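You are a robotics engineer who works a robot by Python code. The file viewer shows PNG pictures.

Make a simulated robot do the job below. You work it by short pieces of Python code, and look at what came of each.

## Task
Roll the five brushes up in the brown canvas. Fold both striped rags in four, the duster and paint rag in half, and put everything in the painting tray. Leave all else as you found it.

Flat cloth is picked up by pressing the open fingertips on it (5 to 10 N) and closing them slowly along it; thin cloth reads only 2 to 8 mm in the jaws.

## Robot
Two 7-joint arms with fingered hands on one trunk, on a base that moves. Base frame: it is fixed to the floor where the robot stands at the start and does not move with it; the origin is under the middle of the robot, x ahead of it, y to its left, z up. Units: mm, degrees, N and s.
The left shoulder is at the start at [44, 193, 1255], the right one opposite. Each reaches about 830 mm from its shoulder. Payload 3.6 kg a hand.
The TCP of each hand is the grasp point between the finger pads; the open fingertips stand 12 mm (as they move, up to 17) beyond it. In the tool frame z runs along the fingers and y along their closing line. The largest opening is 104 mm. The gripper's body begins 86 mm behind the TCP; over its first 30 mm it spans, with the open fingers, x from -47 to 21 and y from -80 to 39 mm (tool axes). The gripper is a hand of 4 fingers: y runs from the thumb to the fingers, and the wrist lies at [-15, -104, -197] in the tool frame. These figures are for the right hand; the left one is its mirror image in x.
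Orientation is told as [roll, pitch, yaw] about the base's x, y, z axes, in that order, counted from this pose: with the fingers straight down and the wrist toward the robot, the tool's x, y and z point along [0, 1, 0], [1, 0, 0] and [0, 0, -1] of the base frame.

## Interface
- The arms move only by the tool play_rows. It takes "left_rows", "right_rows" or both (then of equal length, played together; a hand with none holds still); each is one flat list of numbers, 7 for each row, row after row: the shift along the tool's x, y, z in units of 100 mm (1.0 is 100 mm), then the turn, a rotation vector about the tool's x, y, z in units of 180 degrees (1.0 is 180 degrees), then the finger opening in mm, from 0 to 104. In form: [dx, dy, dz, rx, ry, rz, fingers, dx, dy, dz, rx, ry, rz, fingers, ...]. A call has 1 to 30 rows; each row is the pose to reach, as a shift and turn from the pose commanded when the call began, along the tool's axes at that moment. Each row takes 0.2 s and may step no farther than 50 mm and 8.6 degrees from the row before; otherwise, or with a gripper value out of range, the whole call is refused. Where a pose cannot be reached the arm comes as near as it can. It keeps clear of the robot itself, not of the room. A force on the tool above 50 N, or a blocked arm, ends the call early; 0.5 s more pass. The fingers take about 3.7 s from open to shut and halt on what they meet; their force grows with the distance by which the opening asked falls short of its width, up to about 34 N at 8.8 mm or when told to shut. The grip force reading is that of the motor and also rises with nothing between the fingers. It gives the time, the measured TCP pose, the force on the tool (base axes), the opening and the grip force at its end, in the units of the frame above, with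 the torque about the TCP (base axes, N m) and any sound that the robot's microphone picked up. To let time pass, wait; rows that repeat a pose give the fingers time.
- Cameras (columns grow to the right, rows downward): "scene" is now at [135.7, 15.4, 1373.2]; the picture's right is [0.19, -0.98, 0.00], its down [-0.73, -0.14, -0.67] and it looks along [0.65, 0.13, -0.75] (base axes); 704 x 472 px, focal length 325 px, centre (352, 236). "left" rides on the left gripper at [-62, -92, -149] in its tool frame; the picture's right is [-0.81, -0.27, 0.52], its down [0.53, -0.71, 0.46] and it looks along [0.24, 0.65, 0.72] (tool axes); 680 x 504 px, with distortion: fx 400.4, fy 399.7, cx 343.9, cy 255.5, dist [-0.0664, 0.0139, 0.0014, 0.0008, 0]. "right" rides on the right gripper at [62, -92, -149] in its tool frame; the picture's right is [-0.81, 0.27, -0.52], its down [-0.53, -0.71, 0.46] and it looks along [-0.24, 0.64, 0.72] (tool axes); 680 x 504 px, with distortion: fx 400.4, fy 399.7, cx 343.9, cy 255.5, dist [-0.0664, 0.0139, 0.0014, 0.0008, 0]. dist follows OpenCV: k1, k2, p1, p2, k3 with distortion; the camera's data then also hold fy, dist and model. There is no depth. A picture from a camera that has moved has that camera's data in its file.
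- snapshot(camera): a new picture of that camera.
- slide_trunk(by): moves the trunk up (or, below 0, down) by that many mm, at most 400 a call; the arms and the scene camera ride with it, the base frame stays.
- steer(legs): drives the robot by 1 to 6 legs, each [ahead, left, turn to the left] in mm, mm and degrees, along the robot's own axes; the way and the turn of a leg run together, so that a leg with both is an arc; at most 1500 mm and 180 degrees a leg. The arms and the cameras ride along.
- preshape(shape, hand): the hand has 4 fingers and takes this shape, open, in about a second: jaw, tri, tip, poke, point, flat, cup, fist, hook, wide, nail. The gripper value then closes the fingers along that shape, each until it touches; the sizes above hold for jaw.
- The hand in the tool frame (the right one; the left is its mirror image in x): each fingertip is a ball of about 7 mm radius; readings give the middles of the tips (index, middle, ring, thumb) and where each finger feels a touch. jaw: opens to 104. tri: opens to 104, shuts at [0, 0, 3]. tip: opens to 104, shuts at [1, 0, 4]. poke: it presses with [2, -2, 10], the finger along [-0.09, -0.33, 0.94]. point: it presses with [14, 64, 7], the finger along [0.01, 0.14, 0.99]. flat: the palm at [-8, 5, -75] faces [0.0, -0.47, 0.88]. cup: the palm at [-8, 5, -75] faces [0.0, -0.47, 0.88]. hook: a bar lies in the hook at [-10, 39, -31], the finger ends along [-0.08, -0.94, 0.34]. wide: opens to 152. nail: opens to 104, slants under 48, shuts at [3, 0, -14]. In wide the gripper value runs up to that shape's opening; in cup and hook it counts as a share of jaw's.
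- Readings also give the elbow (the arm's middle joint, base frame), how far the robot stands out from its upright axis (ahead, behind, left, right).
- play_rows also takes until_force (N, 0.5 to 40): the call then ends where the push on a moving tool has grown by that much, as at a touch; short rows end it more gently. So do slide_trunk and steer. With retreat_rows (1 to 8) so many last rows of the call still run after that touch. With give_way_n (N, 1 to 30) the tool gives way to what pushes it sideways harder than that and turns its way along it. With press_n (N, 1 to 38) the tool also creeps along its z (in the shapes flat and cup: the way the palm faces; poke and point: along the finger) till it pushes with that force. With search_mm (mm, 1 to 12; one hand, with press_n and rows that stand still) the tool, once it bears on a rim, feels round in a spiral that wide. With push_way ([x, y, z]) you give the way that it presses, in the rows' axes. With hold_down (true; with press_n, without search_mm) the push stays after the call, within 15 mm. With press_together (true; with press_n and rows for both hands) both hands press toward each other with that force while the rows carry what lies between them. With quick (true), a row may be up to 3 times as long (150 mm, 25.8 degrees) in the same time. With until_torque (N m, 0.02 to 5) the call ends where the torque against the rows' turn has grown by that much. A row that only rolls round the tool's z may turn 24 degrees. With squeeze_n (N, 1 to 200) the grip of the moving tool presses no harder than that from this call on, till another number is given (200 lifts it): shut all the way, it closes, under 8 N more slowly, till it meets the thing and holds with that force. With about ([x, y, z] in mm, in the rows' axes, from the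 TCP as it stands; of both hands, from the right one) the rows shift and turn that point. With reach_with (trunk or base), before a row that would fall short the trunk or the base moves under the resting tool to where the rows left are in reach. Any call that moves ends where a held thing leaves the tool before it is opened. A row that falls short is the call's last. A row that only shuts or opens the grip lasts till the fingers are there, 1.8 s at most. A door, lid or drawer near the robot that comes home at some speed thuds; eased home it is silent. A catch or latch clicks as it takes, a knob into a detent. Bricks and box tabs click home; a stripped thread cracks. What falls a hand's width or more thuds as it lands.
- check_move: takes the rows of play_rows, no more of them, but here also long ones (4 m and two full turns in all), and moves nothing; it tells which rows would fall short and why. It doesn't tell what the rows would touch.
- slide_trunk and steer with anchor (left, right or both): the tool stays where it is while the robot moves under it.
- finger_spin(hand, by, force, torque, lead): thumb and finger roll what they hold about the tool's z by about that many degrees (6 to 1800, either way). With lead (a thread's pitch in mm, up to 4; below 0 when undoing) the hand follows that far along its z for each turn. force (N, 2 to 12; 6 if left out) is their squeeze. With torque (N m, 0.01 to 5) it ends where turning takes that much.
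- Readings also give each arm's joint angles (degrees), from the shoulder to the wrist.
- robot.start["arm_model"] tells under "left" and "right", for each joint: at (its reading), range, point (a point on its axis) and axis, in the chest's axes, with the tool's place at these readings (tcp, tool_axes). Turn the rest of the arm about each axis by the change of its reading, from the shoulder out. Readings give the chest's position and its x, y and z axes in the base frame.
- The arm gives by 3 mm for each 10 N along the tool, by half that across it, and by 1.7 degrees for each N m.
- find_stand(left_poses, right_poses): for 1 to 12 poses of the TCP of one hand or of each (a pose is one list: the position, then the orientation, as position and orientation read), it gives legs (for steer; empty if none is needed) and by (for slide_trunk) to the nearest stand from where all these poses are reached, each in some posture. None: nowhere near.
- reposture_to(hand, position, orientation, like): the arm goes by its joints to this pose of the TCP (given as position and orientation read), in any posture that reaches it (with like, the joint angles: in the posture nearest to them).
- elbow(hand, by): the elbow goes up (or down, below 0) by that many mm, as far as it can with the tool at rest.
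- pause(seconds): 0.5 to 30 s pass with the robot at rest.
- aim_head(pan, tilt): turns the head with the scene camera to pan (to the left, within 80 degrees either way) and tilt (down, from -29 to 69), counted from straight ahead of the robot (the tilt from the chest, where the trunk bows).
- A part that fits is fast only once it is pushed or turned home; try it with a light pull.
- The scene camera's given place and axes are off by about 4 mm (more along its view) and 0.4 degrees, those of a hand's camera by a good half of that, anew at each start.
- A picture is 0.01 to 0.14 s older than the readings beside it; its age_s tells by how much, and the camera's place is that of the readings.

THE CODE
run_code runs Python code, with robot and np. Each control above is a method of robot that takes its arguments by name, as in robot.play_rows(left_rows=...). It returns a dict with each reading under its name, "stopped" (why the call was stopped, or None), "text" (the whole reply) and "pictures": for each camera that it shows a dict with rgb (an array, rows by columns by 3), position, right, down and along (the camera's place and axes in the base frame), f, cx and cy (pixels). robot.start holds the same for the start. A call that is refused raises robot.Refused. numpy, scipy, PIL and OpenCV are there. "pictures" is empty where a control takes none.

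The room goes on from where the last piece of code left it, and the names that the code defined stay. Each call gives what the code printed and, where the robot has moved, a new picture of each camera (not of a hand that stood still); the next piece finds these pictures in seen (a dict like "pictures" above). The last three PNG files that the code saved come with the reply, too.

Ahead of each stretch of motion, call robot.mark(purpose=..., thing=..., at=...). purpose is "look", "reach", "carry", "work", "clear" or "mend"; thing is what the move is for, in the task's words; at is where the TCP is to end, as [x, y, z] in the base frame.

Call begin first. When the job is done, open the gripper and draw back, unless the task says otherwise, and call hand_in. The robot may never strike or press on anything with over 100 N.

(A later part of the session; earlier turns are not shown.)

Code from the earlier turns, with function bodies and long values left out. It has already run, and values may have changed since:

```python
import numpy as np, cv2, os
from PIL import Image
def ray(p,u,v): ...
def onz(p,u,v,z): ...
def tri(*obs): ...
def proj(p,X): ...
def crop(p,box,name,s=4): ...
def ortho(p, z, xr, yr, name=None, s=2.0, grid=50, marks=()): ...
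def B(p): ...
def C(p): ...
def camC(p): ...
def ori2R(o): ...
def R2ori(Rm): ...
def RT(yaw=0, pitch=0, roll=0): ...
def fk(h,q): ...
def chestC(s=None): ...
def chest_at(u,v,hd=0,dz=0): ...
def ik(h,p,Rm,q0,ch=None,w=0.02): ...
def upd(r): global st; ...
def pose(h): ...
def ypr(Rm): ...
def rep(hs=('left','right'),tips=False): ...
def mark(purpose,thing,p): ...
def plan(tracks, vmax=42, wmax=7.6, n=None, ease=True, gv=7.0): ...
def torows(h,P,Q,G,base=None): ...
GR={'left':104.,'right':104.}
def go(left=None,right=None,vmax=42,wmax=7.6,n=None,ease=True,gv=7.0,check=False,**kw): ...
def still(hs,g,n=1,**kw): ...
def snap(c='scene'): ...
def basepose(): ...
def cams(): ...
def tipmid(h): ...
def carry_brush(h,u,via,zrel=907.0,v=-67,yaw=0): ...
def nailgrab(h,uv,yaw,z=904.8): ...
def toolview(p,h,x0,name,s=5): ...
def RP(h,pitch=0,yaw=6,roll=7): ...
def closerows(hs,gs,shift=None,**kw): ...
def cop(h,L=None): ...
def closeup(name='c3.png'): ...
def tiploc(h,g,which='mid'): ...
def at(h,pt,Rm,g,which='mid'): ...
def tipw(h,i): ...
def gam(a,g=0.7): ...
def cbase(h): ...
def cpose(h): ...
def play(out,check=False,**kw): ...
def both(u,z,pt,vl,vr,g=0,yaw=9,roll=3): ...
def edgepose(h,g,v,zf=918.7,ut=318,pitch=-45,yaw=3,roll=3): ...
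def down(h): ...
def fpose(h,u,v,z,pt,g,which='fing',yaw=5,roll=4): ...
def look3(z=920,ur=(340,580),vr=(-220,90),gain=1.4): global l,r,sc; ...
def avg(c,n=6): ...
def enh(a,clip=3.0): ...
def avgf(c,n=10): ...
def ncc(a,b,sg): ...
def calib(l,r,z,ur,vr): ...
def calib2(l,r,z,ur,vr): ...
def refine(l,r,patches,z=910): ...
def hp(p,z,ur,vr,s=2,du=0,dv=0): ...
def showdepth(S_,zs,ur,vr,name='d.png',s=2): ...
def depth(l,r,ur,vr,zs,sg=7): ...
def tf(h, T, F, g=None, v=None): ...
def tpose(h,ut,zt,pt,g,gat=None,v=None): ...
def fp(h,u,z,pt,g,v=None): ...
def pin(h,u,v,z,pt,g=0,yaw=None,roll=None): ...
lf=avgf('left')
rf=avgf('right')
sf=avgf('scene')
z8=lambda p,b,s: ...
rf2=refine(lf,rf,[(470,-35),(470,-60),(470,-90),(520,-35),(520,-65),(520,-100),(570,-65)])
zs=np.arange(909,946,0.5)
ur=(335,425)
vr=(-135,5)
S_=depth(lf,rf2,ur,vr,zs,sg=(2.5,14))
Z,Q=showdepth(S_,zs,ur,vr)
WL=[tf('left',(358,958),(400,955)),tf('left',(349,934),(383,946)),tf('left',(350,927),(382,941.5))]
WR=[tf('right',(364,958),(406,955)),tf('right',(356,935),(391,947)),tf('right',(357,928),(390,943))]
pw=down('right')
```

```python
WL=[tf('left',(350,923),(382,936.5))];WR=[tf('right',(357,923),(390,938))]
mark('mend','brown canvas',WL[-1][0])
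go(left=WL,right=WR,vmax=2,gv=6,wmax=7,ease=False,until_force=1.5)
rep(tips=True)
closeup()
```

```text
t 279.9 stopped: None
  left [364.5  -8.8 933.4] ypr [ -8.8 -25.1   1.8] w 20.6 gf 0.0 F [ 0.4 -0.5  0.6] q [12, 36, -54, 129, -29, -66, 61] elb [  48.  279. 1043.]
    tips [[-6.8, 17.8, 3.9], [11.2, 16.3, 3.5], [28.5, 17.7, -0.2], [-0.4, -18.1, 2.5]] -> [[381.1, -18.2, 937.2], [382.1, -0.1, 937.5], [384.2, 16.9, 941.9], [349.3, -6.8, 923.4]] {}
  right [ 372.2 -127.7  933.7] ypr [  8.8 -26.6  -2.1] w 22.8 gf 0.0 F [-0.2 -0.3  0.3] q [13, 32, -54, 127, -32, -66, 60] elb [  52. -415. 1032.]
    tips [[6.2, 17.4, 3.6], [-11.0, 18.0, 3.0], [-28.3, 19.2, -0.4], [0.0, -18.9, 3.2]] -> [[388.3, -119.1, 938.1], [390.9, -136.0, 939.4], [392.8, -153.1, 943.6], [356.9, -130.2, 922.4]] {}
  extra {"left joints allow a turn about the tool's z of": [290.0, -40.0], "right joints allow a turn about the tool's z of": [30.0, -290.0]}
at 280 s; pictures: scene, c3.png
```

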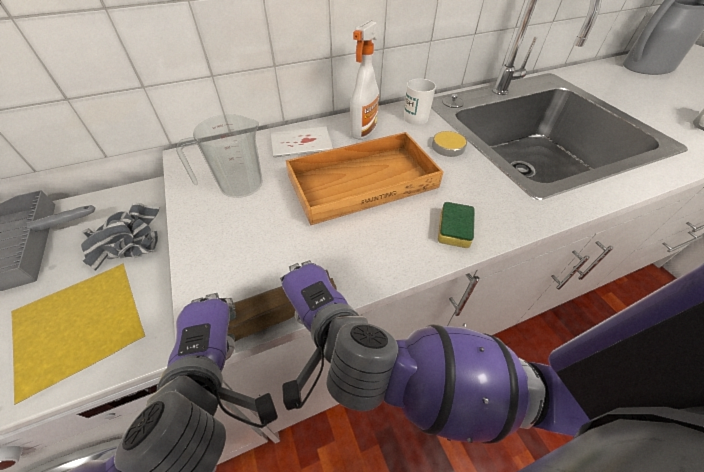

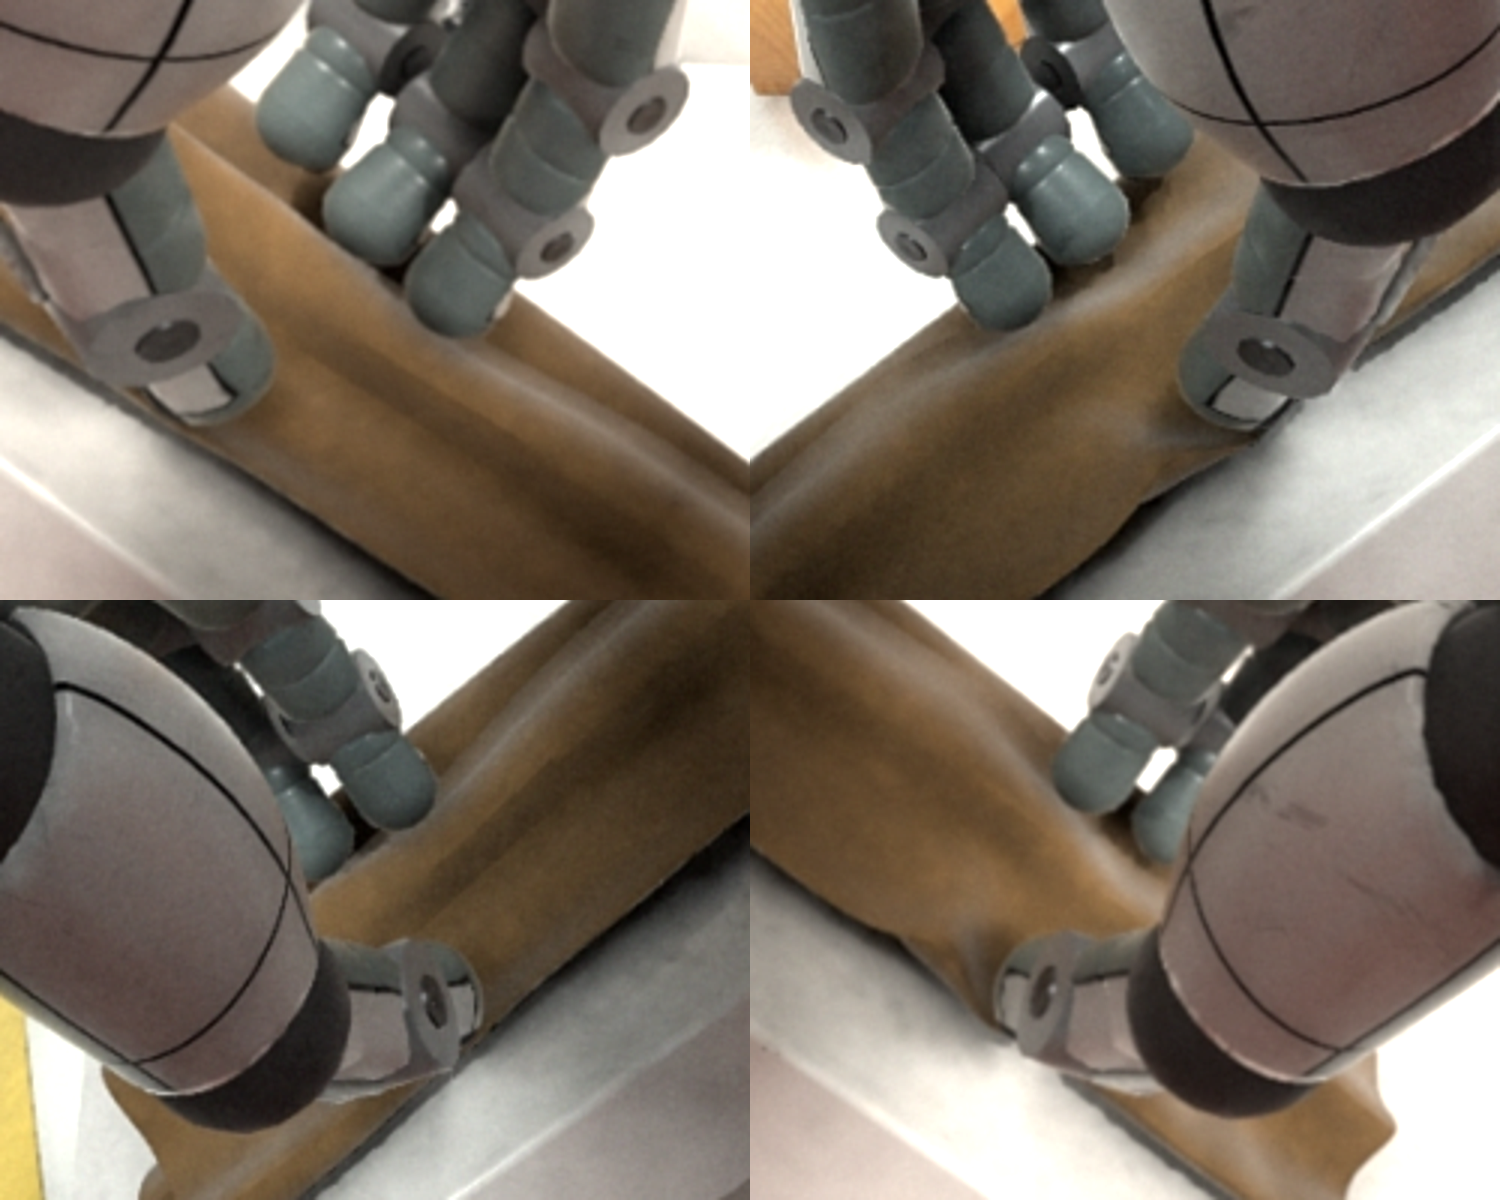

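```python
GR['left']=20.5;GR['right']=22
WL=[tf('left',(350,923),(372,936)),tf('left',(354,926.5),(367,936))];WR=[tf('right',(357,923),(379,936.5)),tf('right',(361,927),(374,936.5))]
print([w[2] for w in WL])
mark('mend','brown canvas',WL[-1][0])
go(left=WL,right=WR,vmax=3,gv=3.5,wmax=5,ease=False)
rep(tips=True)
closeup()
```

```text
[np.float64(11.053864678361276), np.float64(1.6012421881046173)]
t 281.5 stopped: None
  left [358.5  -9.3 933.3] ypr [-10.4 -40.1   4.7] w 5.6 gf 20.4 F [ 0.8 -0.4  0.4] q [4, 35, -55, 124, -58, -56, 76] elb [   8.  276. 1039.]
    tips [[-5.7, 7.6, 3.5], [10.8, 6.1, 2.1], [28.1, 5.5, 0.2], [-0.1, 4.4, -2.6]] -> [[365.8, -16.2, 935.2], [365.9, 0.4, 936.3], [366.4, 17.7, 938.5], [360.1, -10.0, 938.1]] {}
  right [ 365.7 -128.1  934.1] ypr [ 10.9 -40.5  -4.9] w 8.0 gf 20.1 F [-0.1 -0.1  0. ] q [5, 32, -56, 122, -58, -56, 74] elb [  16. -416. 1031.]
    tips [[6.0, 10.9, 3.0], [-11.2, 9.0, 1.5], [-28.7, 8.1, 0.2], [-0.6, 1.0, -1.3]] -> [[374.9, -120.5, 938.5], [374.8, -137.9, 939.5], [375.7, -155.3, 941.1], [365.6, -128.6, 935.8]] {}
  extra {"left joints allow a turn about the tool's z of": [290.0, -10.0], "right joints allow a turn about the tool's z of": [10.0, -300.0]}
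at 282 s; pictures: scene, right, left, c3.png
```

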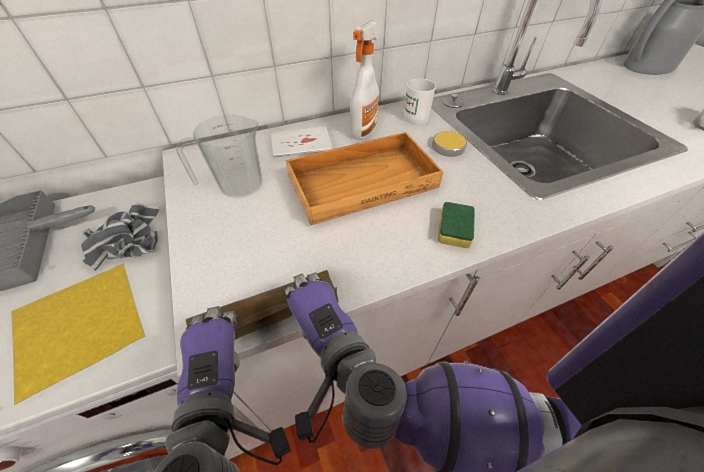

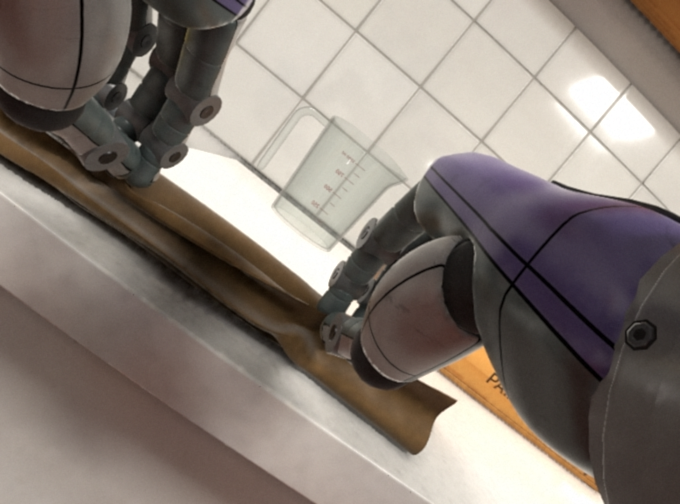

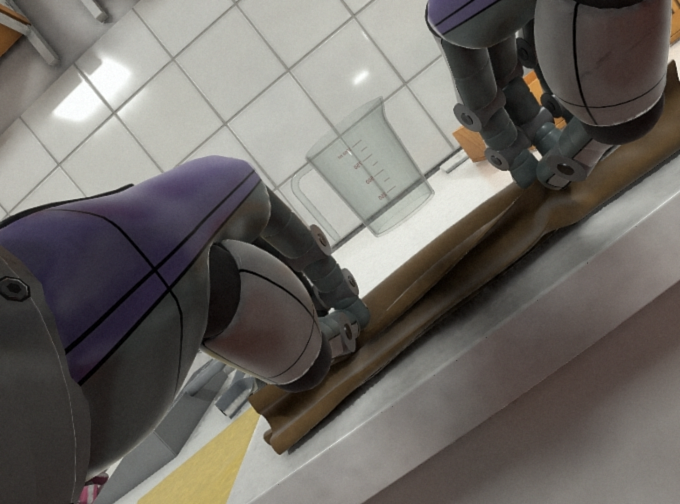

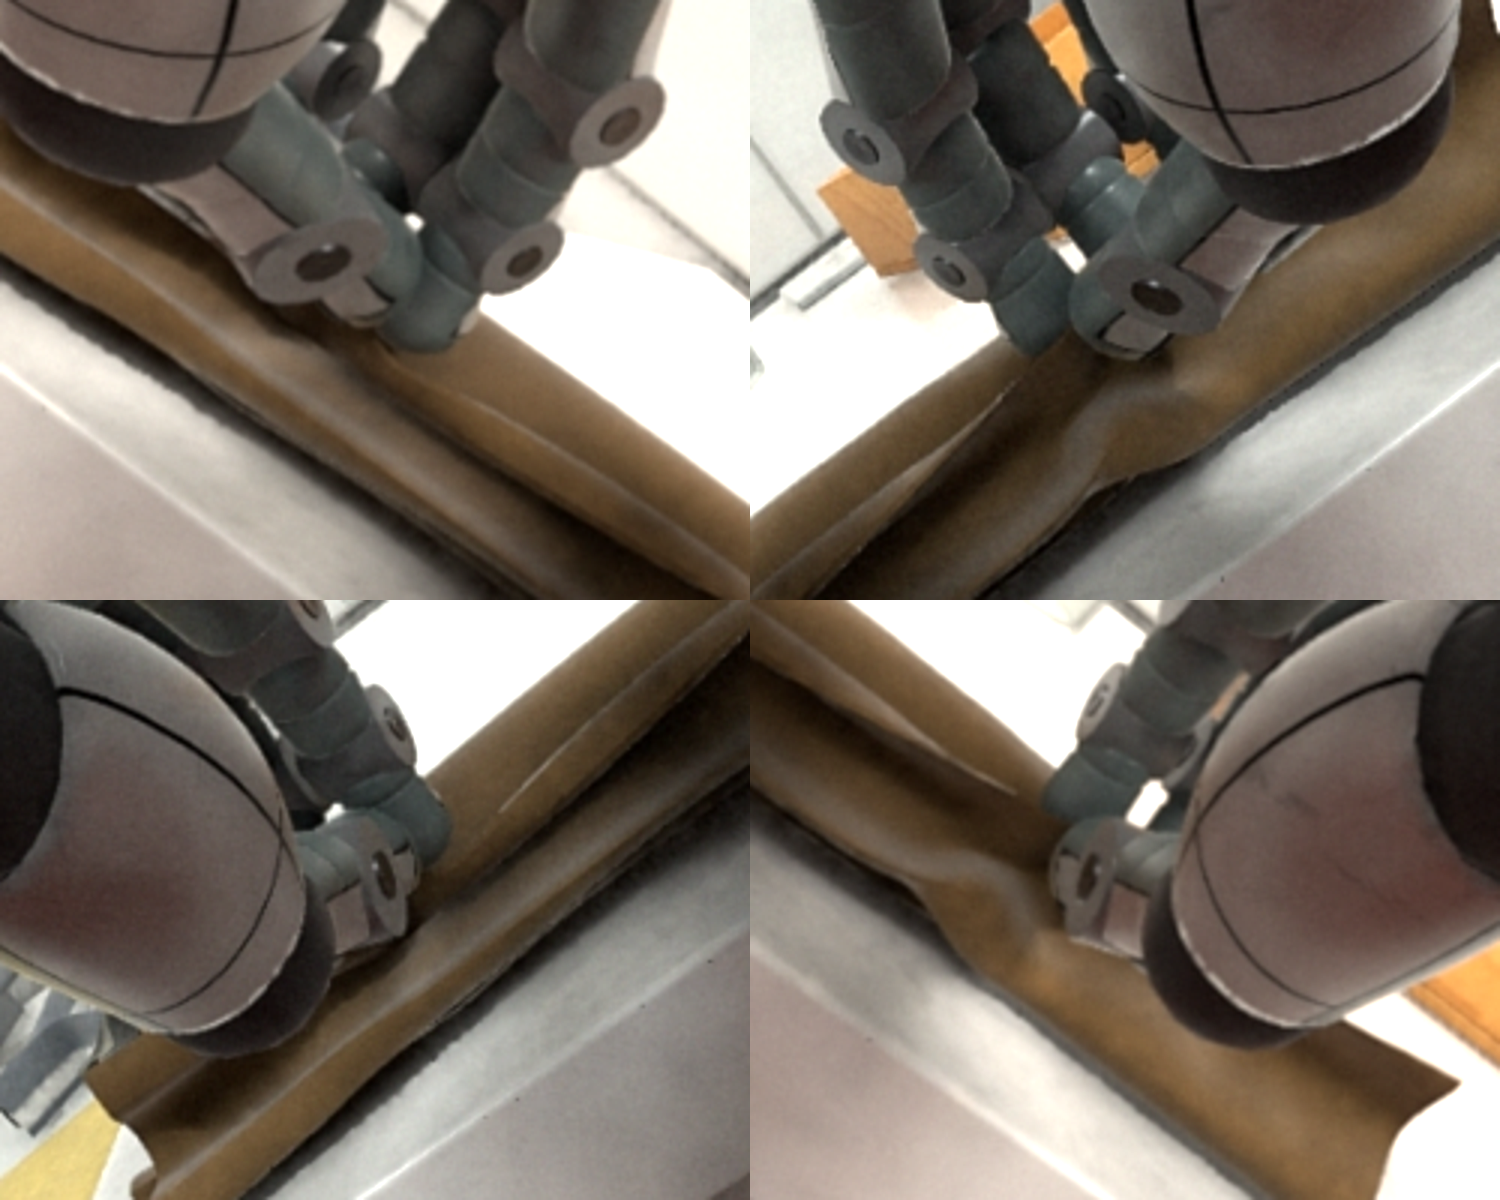

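```python
lf=avgf('left');rf=avgf('right');sf=avgf('scene')
Image.fromarray(z8(lf,(240,140,680,460),3.6)).save('a.png')
Image.fromarray(z8(rf,(40,130,480,470),3.6)).save('b.png')
Image.fromarray(z8(sf,(170,255,350,370),8)).save('c.png')
```

```text
at 282 s; pictures: a.png, b.png, c.png
```

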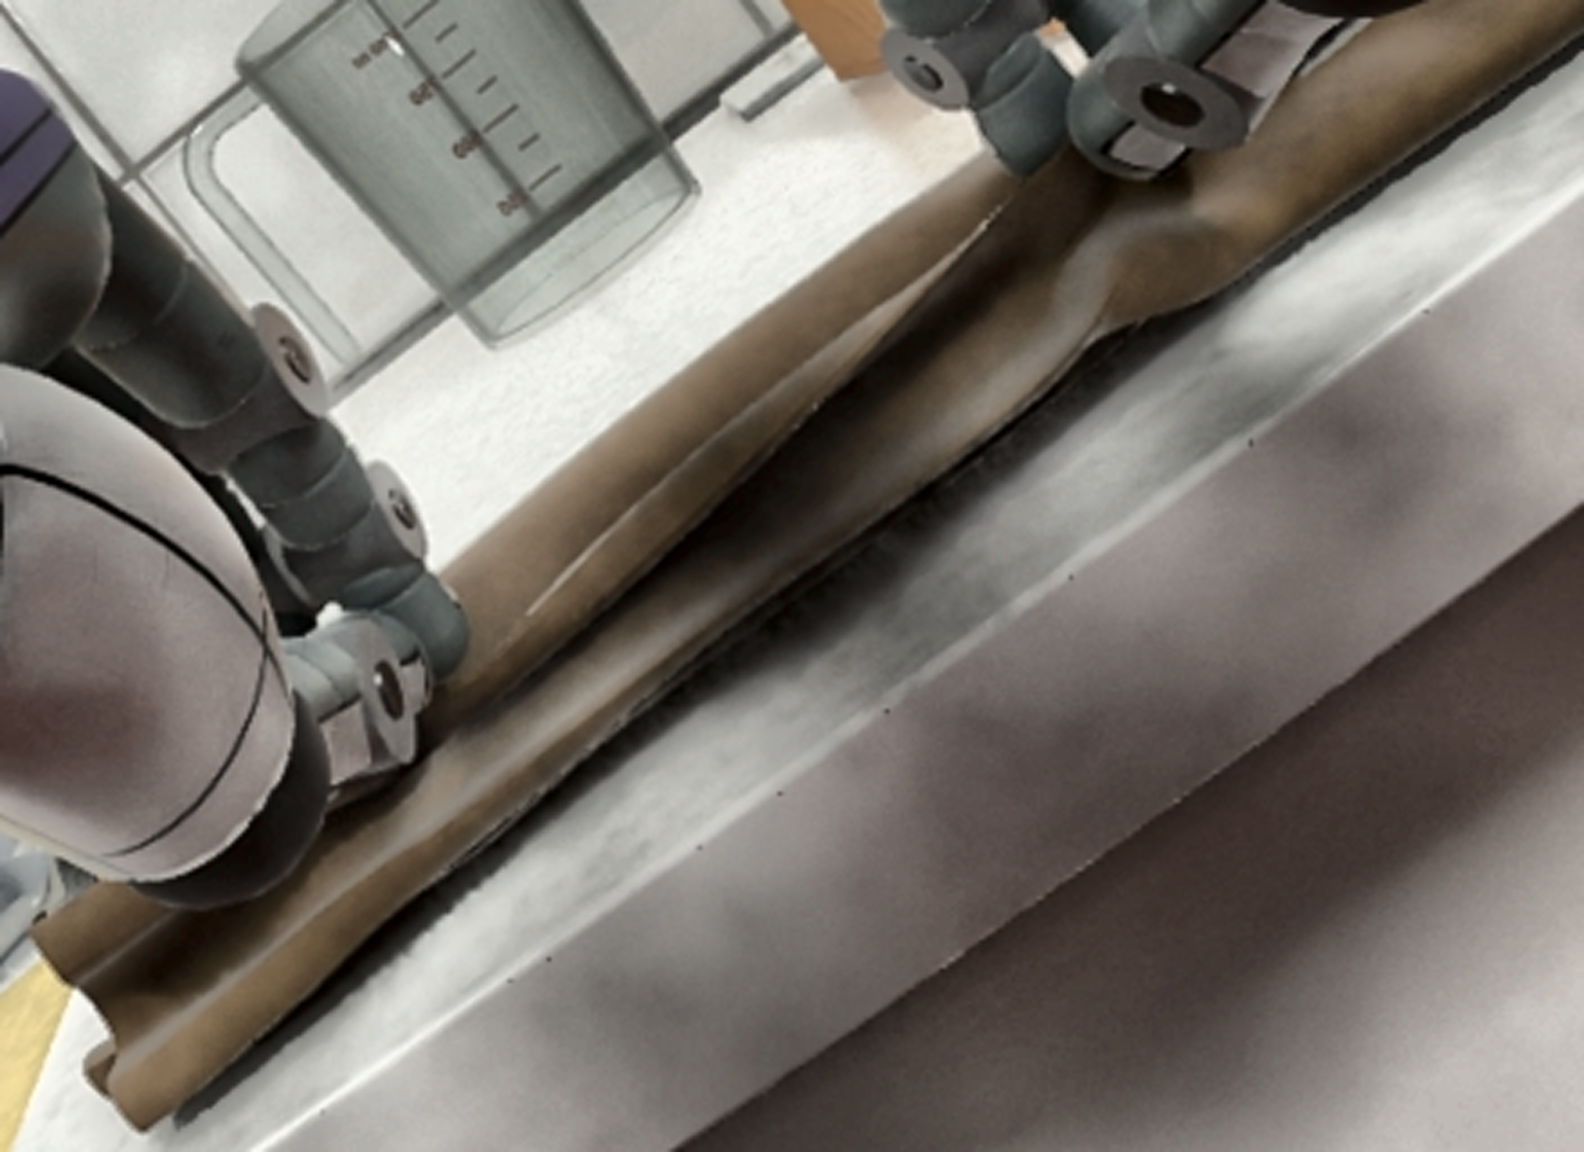

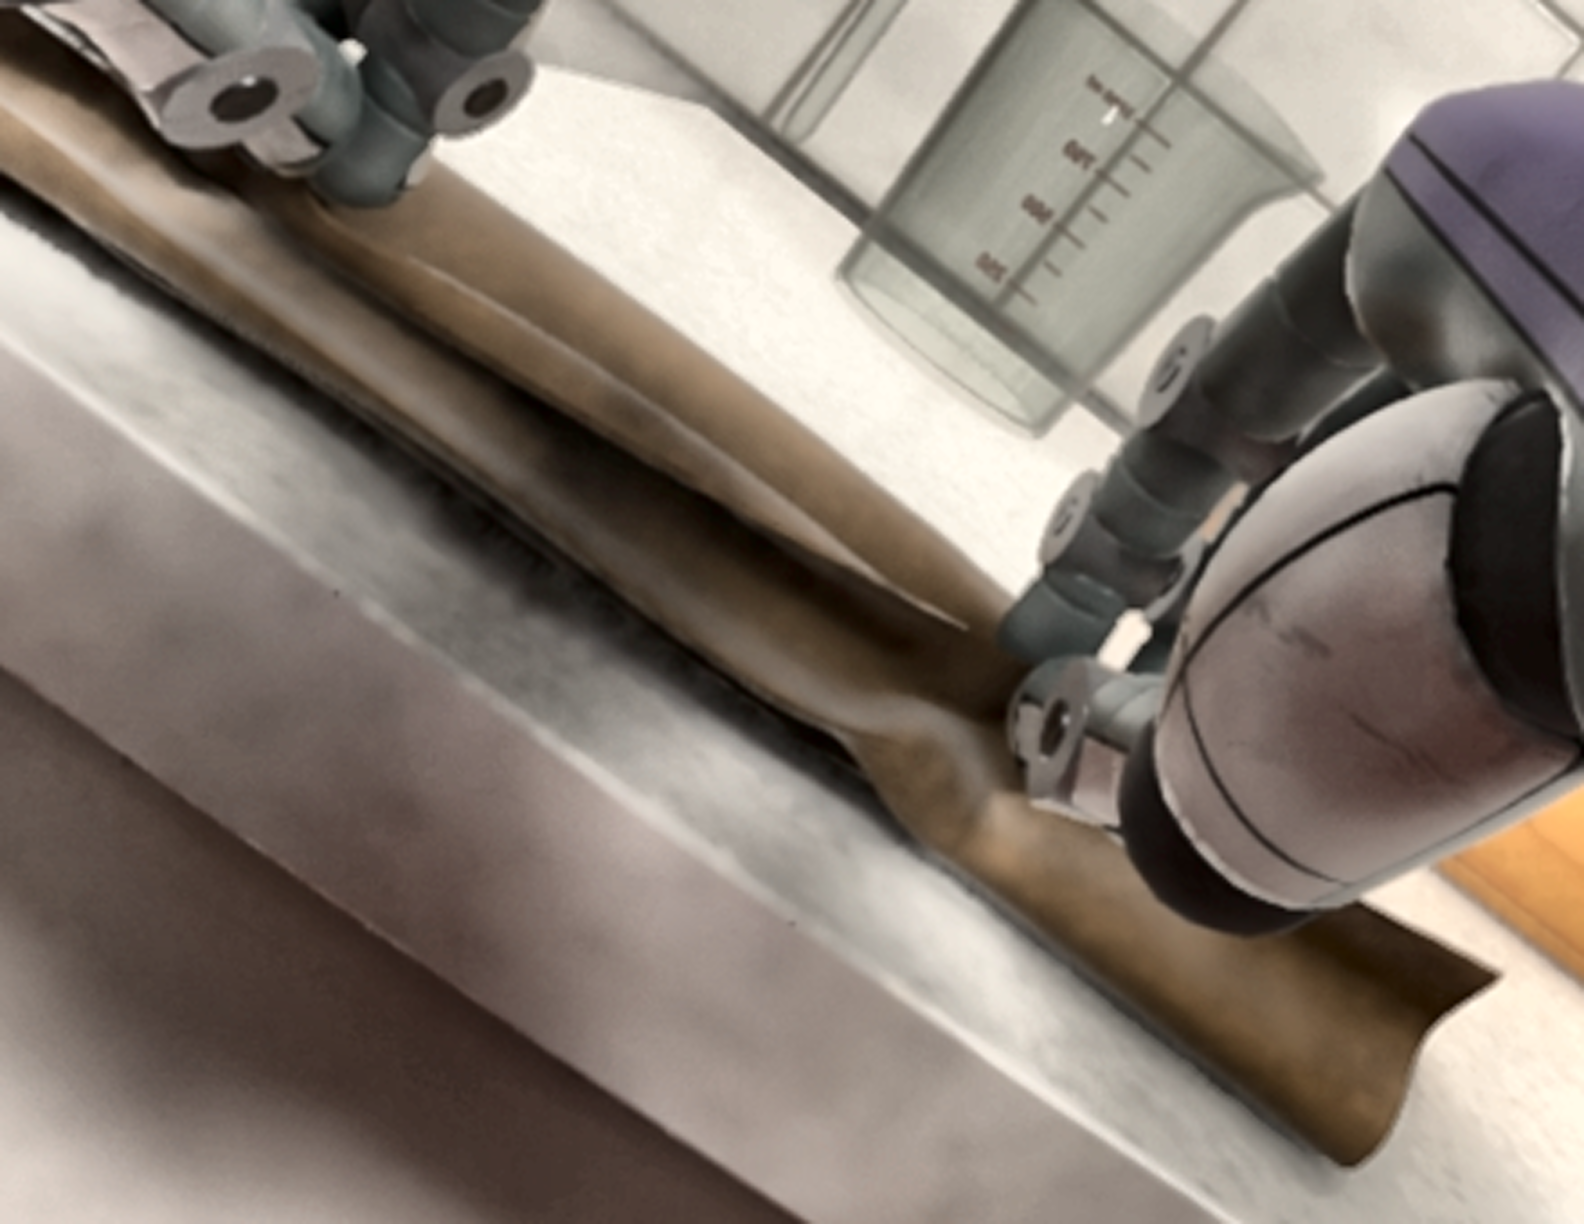

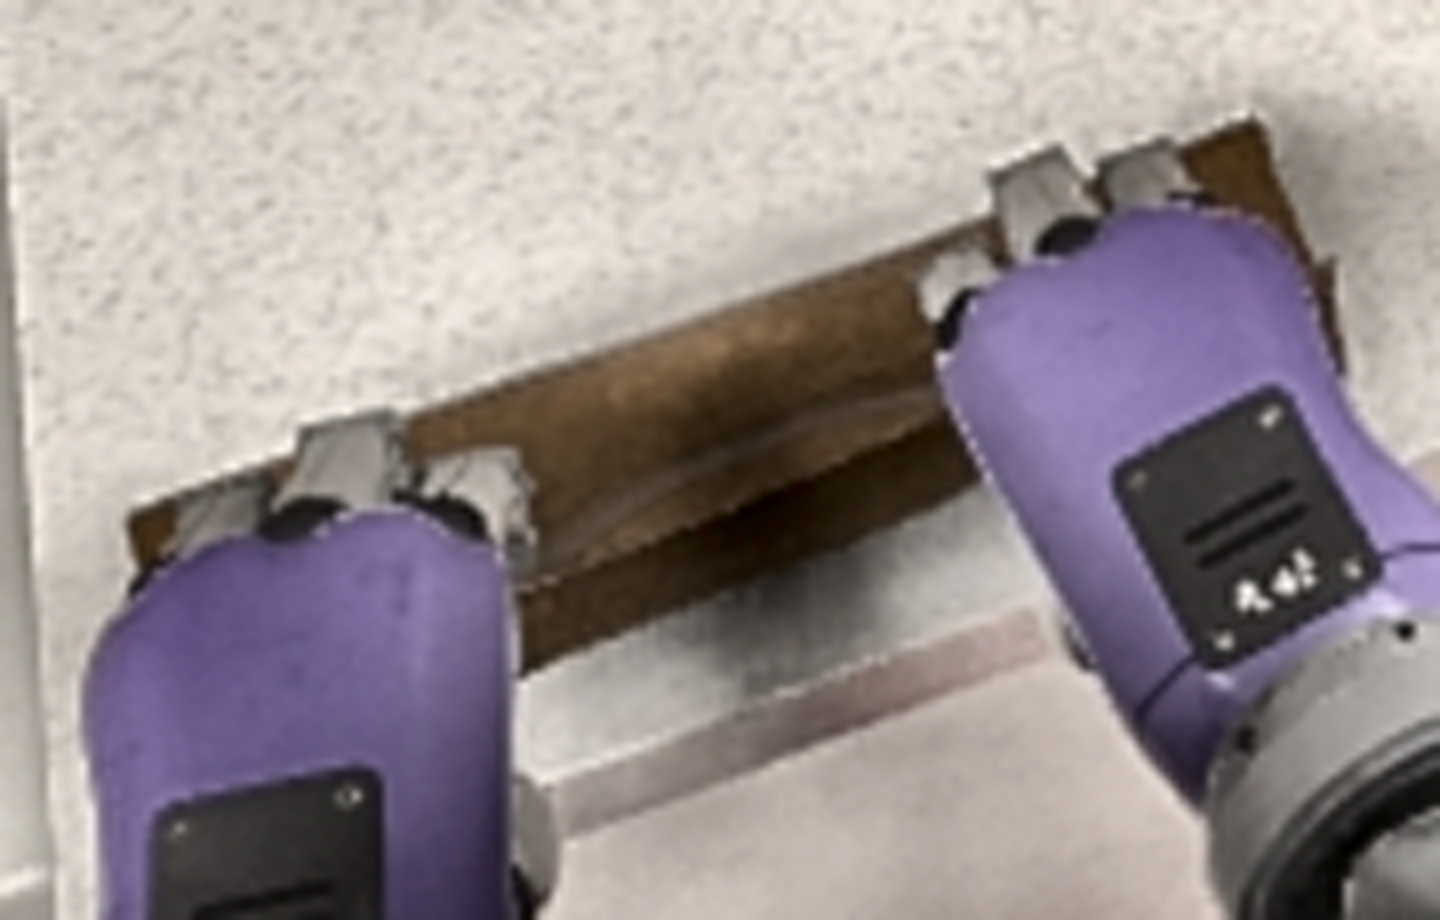

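```python
GR['left']=5;GR['right']=8
def fw(h,pts,g=16): return [fp(h,u,z,pt,g) for u,z,pt in pts]
WL=fw('left',[(378,941,-22),(381,934,-8),(373,931,-3),(360,928.5,0),(345,928,0),(334,928.5,0)])
WR=fw('right',[(385,943,-22),(387,935,-8),(379,931.5,-3),(366,928.5,0),(351,928,0),(338,928.5,0)])
mark('mend','brown canvas',WL[-1][0])
go(left=WL,right=WR,vmax=5.5,gv=6,wmax=7.5,ease=False)
rep(tips=True)
look3(920,ur=(300,480))
```

```text
t 284.8 stopped: None
  left [318.4  -8.8 932.7] ypr [-8.  -0.2 -1.8] w 15.7 gf 0.1 F [-0.2 -0.3  0.5] q [19, 33, -49, 135, 3, -88, 51] elb [  81.  268. 1043.]
    tips [[-6.1, 14.9, 3.5], [11.4, 15.2, 3.7], [28.8, 16.1, 0.2], [-0.5, -16.0, 3.1]] -> [[332.3, -17.0, 929.4], [335.0, 0.2, 928.7], [338.3, 17.4, 931.7], [302.5, -7.2, 929.6]] {}
  right [ 322.  -128.5  933.3] ypr [7.8 0.1 2. ] w 16.4 gf 0.0 F [0.3 0.  0.1] q [19, 28, -48, 133, 1, -90, 49] elb [  85. -400. 1031.]
    tips [[6.3, 14.7, 3.6], [-10.5, 15.2, 4.2], [-27.7, 16.0, -0.2], [0.8, -15.7, 2.5]] -> [[335.7, -120.1, 929.9], [338.4, -136.7, 928.7], [341.6, -153.7, 932.5], [306.3, -129.7, 930.9]] {}
  extra {"left joints allow a turn about the tool's z of": [260.0, -40.0], "right joints allow a turn about the tool's z of": [40.0, -260.0]}
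at 285 s; pictures: scene, right, left, l3.png
```

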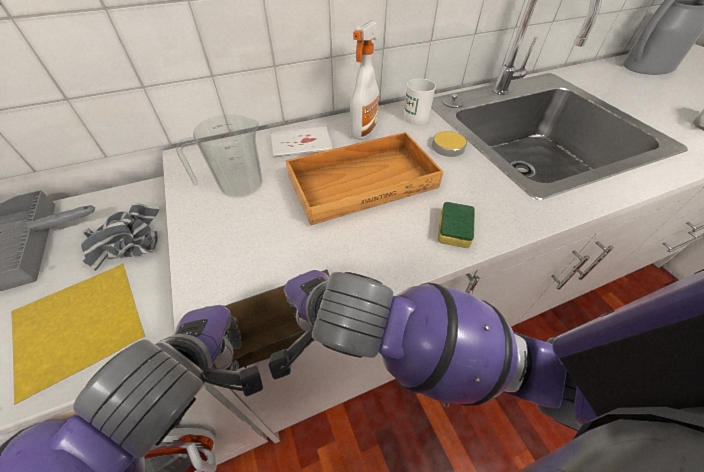

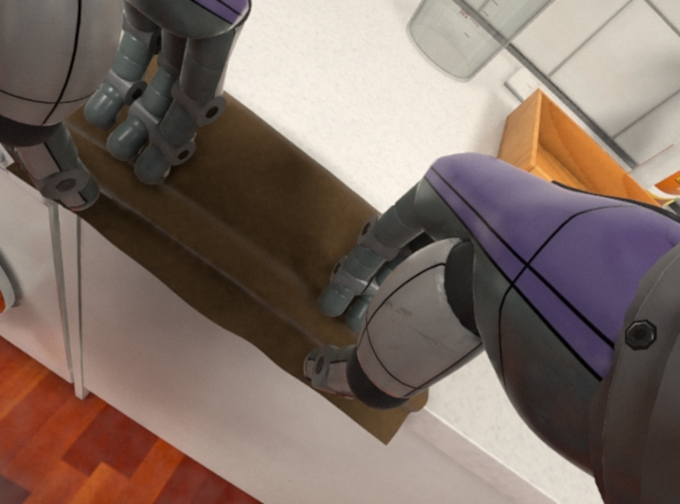

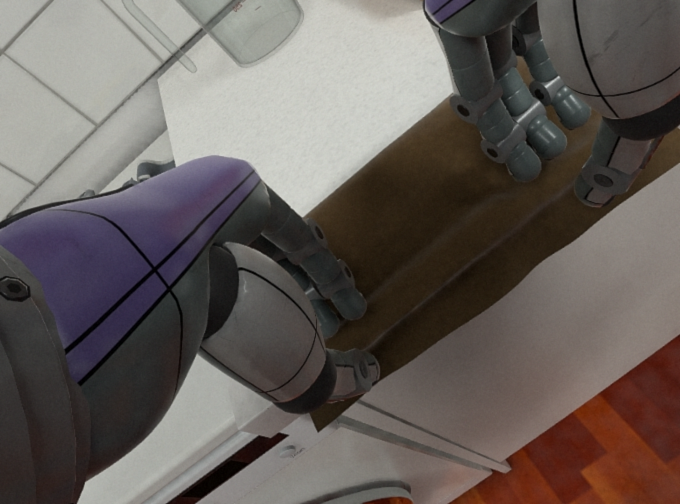

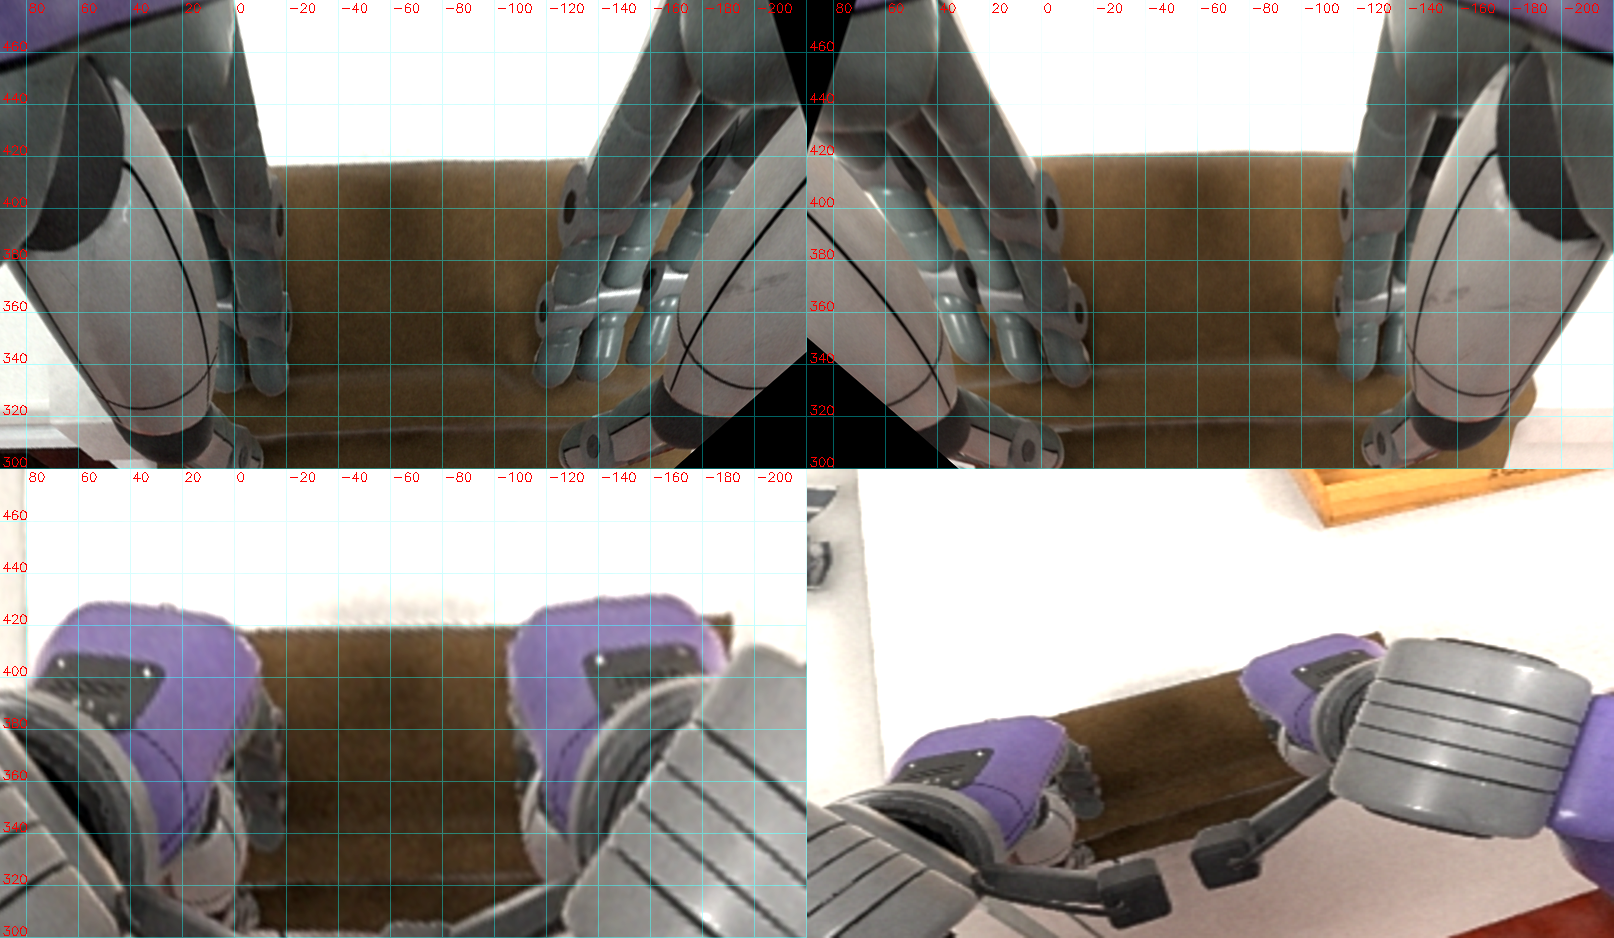

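```python
lf=avgf('left');rf=avgf('right');print(lf['position'],rf['position'])
rf2=refine(lf,rf,[(470,-40),(470,-65),(470,-90),(520,-40),(520,-65),(520,-95),(570,-65)])
zs=np.arange(905,946,0.5);ur=(305,425);vr=(-115,-15)
S_=depth(lf,rf2,ur,vr,zs,sg=(3,14));Z,Q=showdepth(S_,zs,ur,vr)
for v in(-30,-50,-70,-95):
    j=int((vr[1]-v)*2);print(v,[(u,int(Z[int((ur[1]-u)*2),j])) for u in list(range(318,412,4)) if Q[int((ur[1]-u)*2),j]>0.4])
Image.fromarray(np.hstack([z8(lf,(260,330,440,470),5),z8(rf,(300,330,480,470),5)])).save('a.png')
```

```text
[ 217.36884591  -52.36625659 1082.6       ] [ 223.16612357  -85.18228273 1084.4       ]
7 patches [-0.43  0.19  1.8  -1.65 -0.8  -1.93] 0.07
-30 [(318, 911), (322, 906), (326, 923), (330, 924), (334, 928), (338, 933), (342, 908), (346, 905), (350, 905), (354, 922), (378, 924), (382, 945), (386, 944), (390, 940), (394, 937), (398, 933), (402, 929), (406, 931), (410, 928)]
-50 [(318, 943), (322, 938), (326, 933), (330, 927), (334, 921), (338, 915), (342, 911), (346, 905), (350, 910), (354, 916), (358, 923), (362, 920), (366, 923), (370, 920), (374, 929), (378, 945), (382, 945), (386, 945), (390, 944), (394, 941), (398, 938), (402, 935), (406, 932), (410, 928)]
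-70 [(318, 916), (322, 910), (326, 905), (330, 928), (334, 922), (338, 916), (342, 912), (346, 907), (350, 905), (354, 917), (358, 924), (362, 922), (366, 920), (370, 923), (374, 926), (378, 926), (382, 945), (386, 945), (390, 945), (394, 942), (398, 939), (402, 936), (406, 933), (410, 929)]
-95 [(318, 915), (322, 909), (326, 905), (330, 914), (334, 923), (338, 917), (342, 912), (346, 908), (350, 905), (354, 911), (358, 906), (362, 924), (366, 922), (370, 925), (374, 928), (378, 926), (382, 945), (386, 945), (390, 945), (394, 942), (398, 939), (402, 936), (406, 933), (410, 930)]
at 285 s; pictures: d.png, a.png
```

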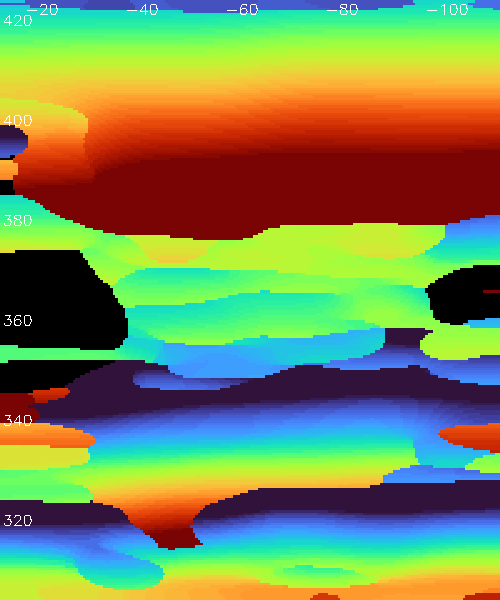

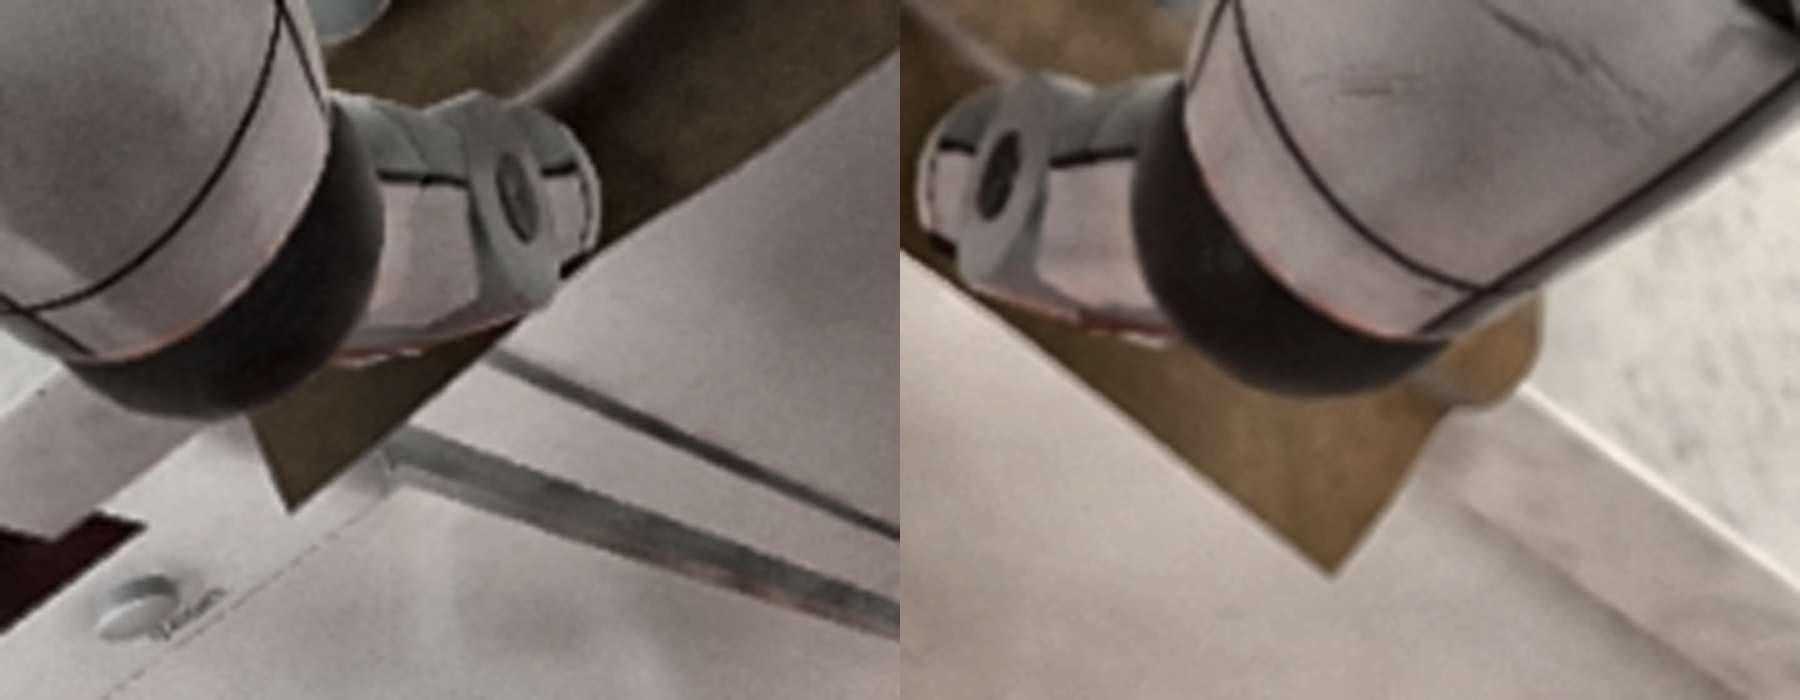

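```python
YR=[6,3];VL,VR=-6,-127
WL=[tf('left',(312,945),(350,948)),tf('left',(362,952),(412,954)),tf('left',(369,938),(422,937))]
WR=[tf('right',(316,945),(354,948)),tf('right',(366,952),(416,954)),tf('right',(374,938),(426,937))]
mark('reach','brush roll',tf('left',(370,921.5),(421,920))[0])
go(left=WL,right=WR,vmax=22,gv=6,wmax=7)
go(left=[tf('left',(370,921.5),(421,920))],right=[tf('right',(375,921.5),(425,920))],vmax=5,ease=False,until_force=2)
rep(tips=True)
closeup()
```

```text
STOPPED stopped in row 4 (right hand): the force on the tool changed by as much as was asked; the commanded pose now lies on the row's line, as far along as the tool got
t 288.5 stopped: stopped in row 4 (right hand): the force on the tool changed by as much as was asked; the commanded pose now lies on the row's line, as far along as the tool got
  left [396.5  -5.5 931.8] ypr [-6.1 -0.2 -2.8] w 37.1 gf 0.0 F [-0.3 -0.4  0.7] q [28, 30, -45, 121, 11, -83, 48] elb [ 125.  251. 1049.]
    tips [[-5.4, 24.7, 4.9], [11.0, 25.3, 3.4], [27.9, 26.6, 0.0], [-0.1, -27.5, 4.0]] -> [[420.5, -13.7, 927.3], [422.8, 2.6, 928.0], [425.9, 19.4, 930.5], [369.1, -2.9, 927.7]] {}
  right [ 400.3 -126.7  932.6] ypr [6.1 0.2 3. ] w 36.8 gf 0.0 F [-0.1 -0.5  1. ] q [28, 24, -44, 119, 8, -86, 46] elb [ 131. -380. 1039.]
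    tips [[6.7, 25.0, 3.4], [-11.1, 25.4, 4.2], [-28.1, 26.7, 0.9], [-0.1, -25.9, 2.8]] -> [[424.4, -117.2, 929.5], [426.7, -134.8, 927.7], [429.8, -151.7, 930.1], [374.6, -129.4, 929.9]] {}
  extra {"left joints allow a turn about the tool's z of": [230.0, -40.0], "right joints allow a turn about the tool's z of": [40.0, -230.0], 'stopped in row 4 (right hand)': "the force on the tool changed by as much as was asked; the commanded pose now lies on the row's line, as far along as the tool got"}
at 288 s; pictures: scene, right, left, c3.png
```

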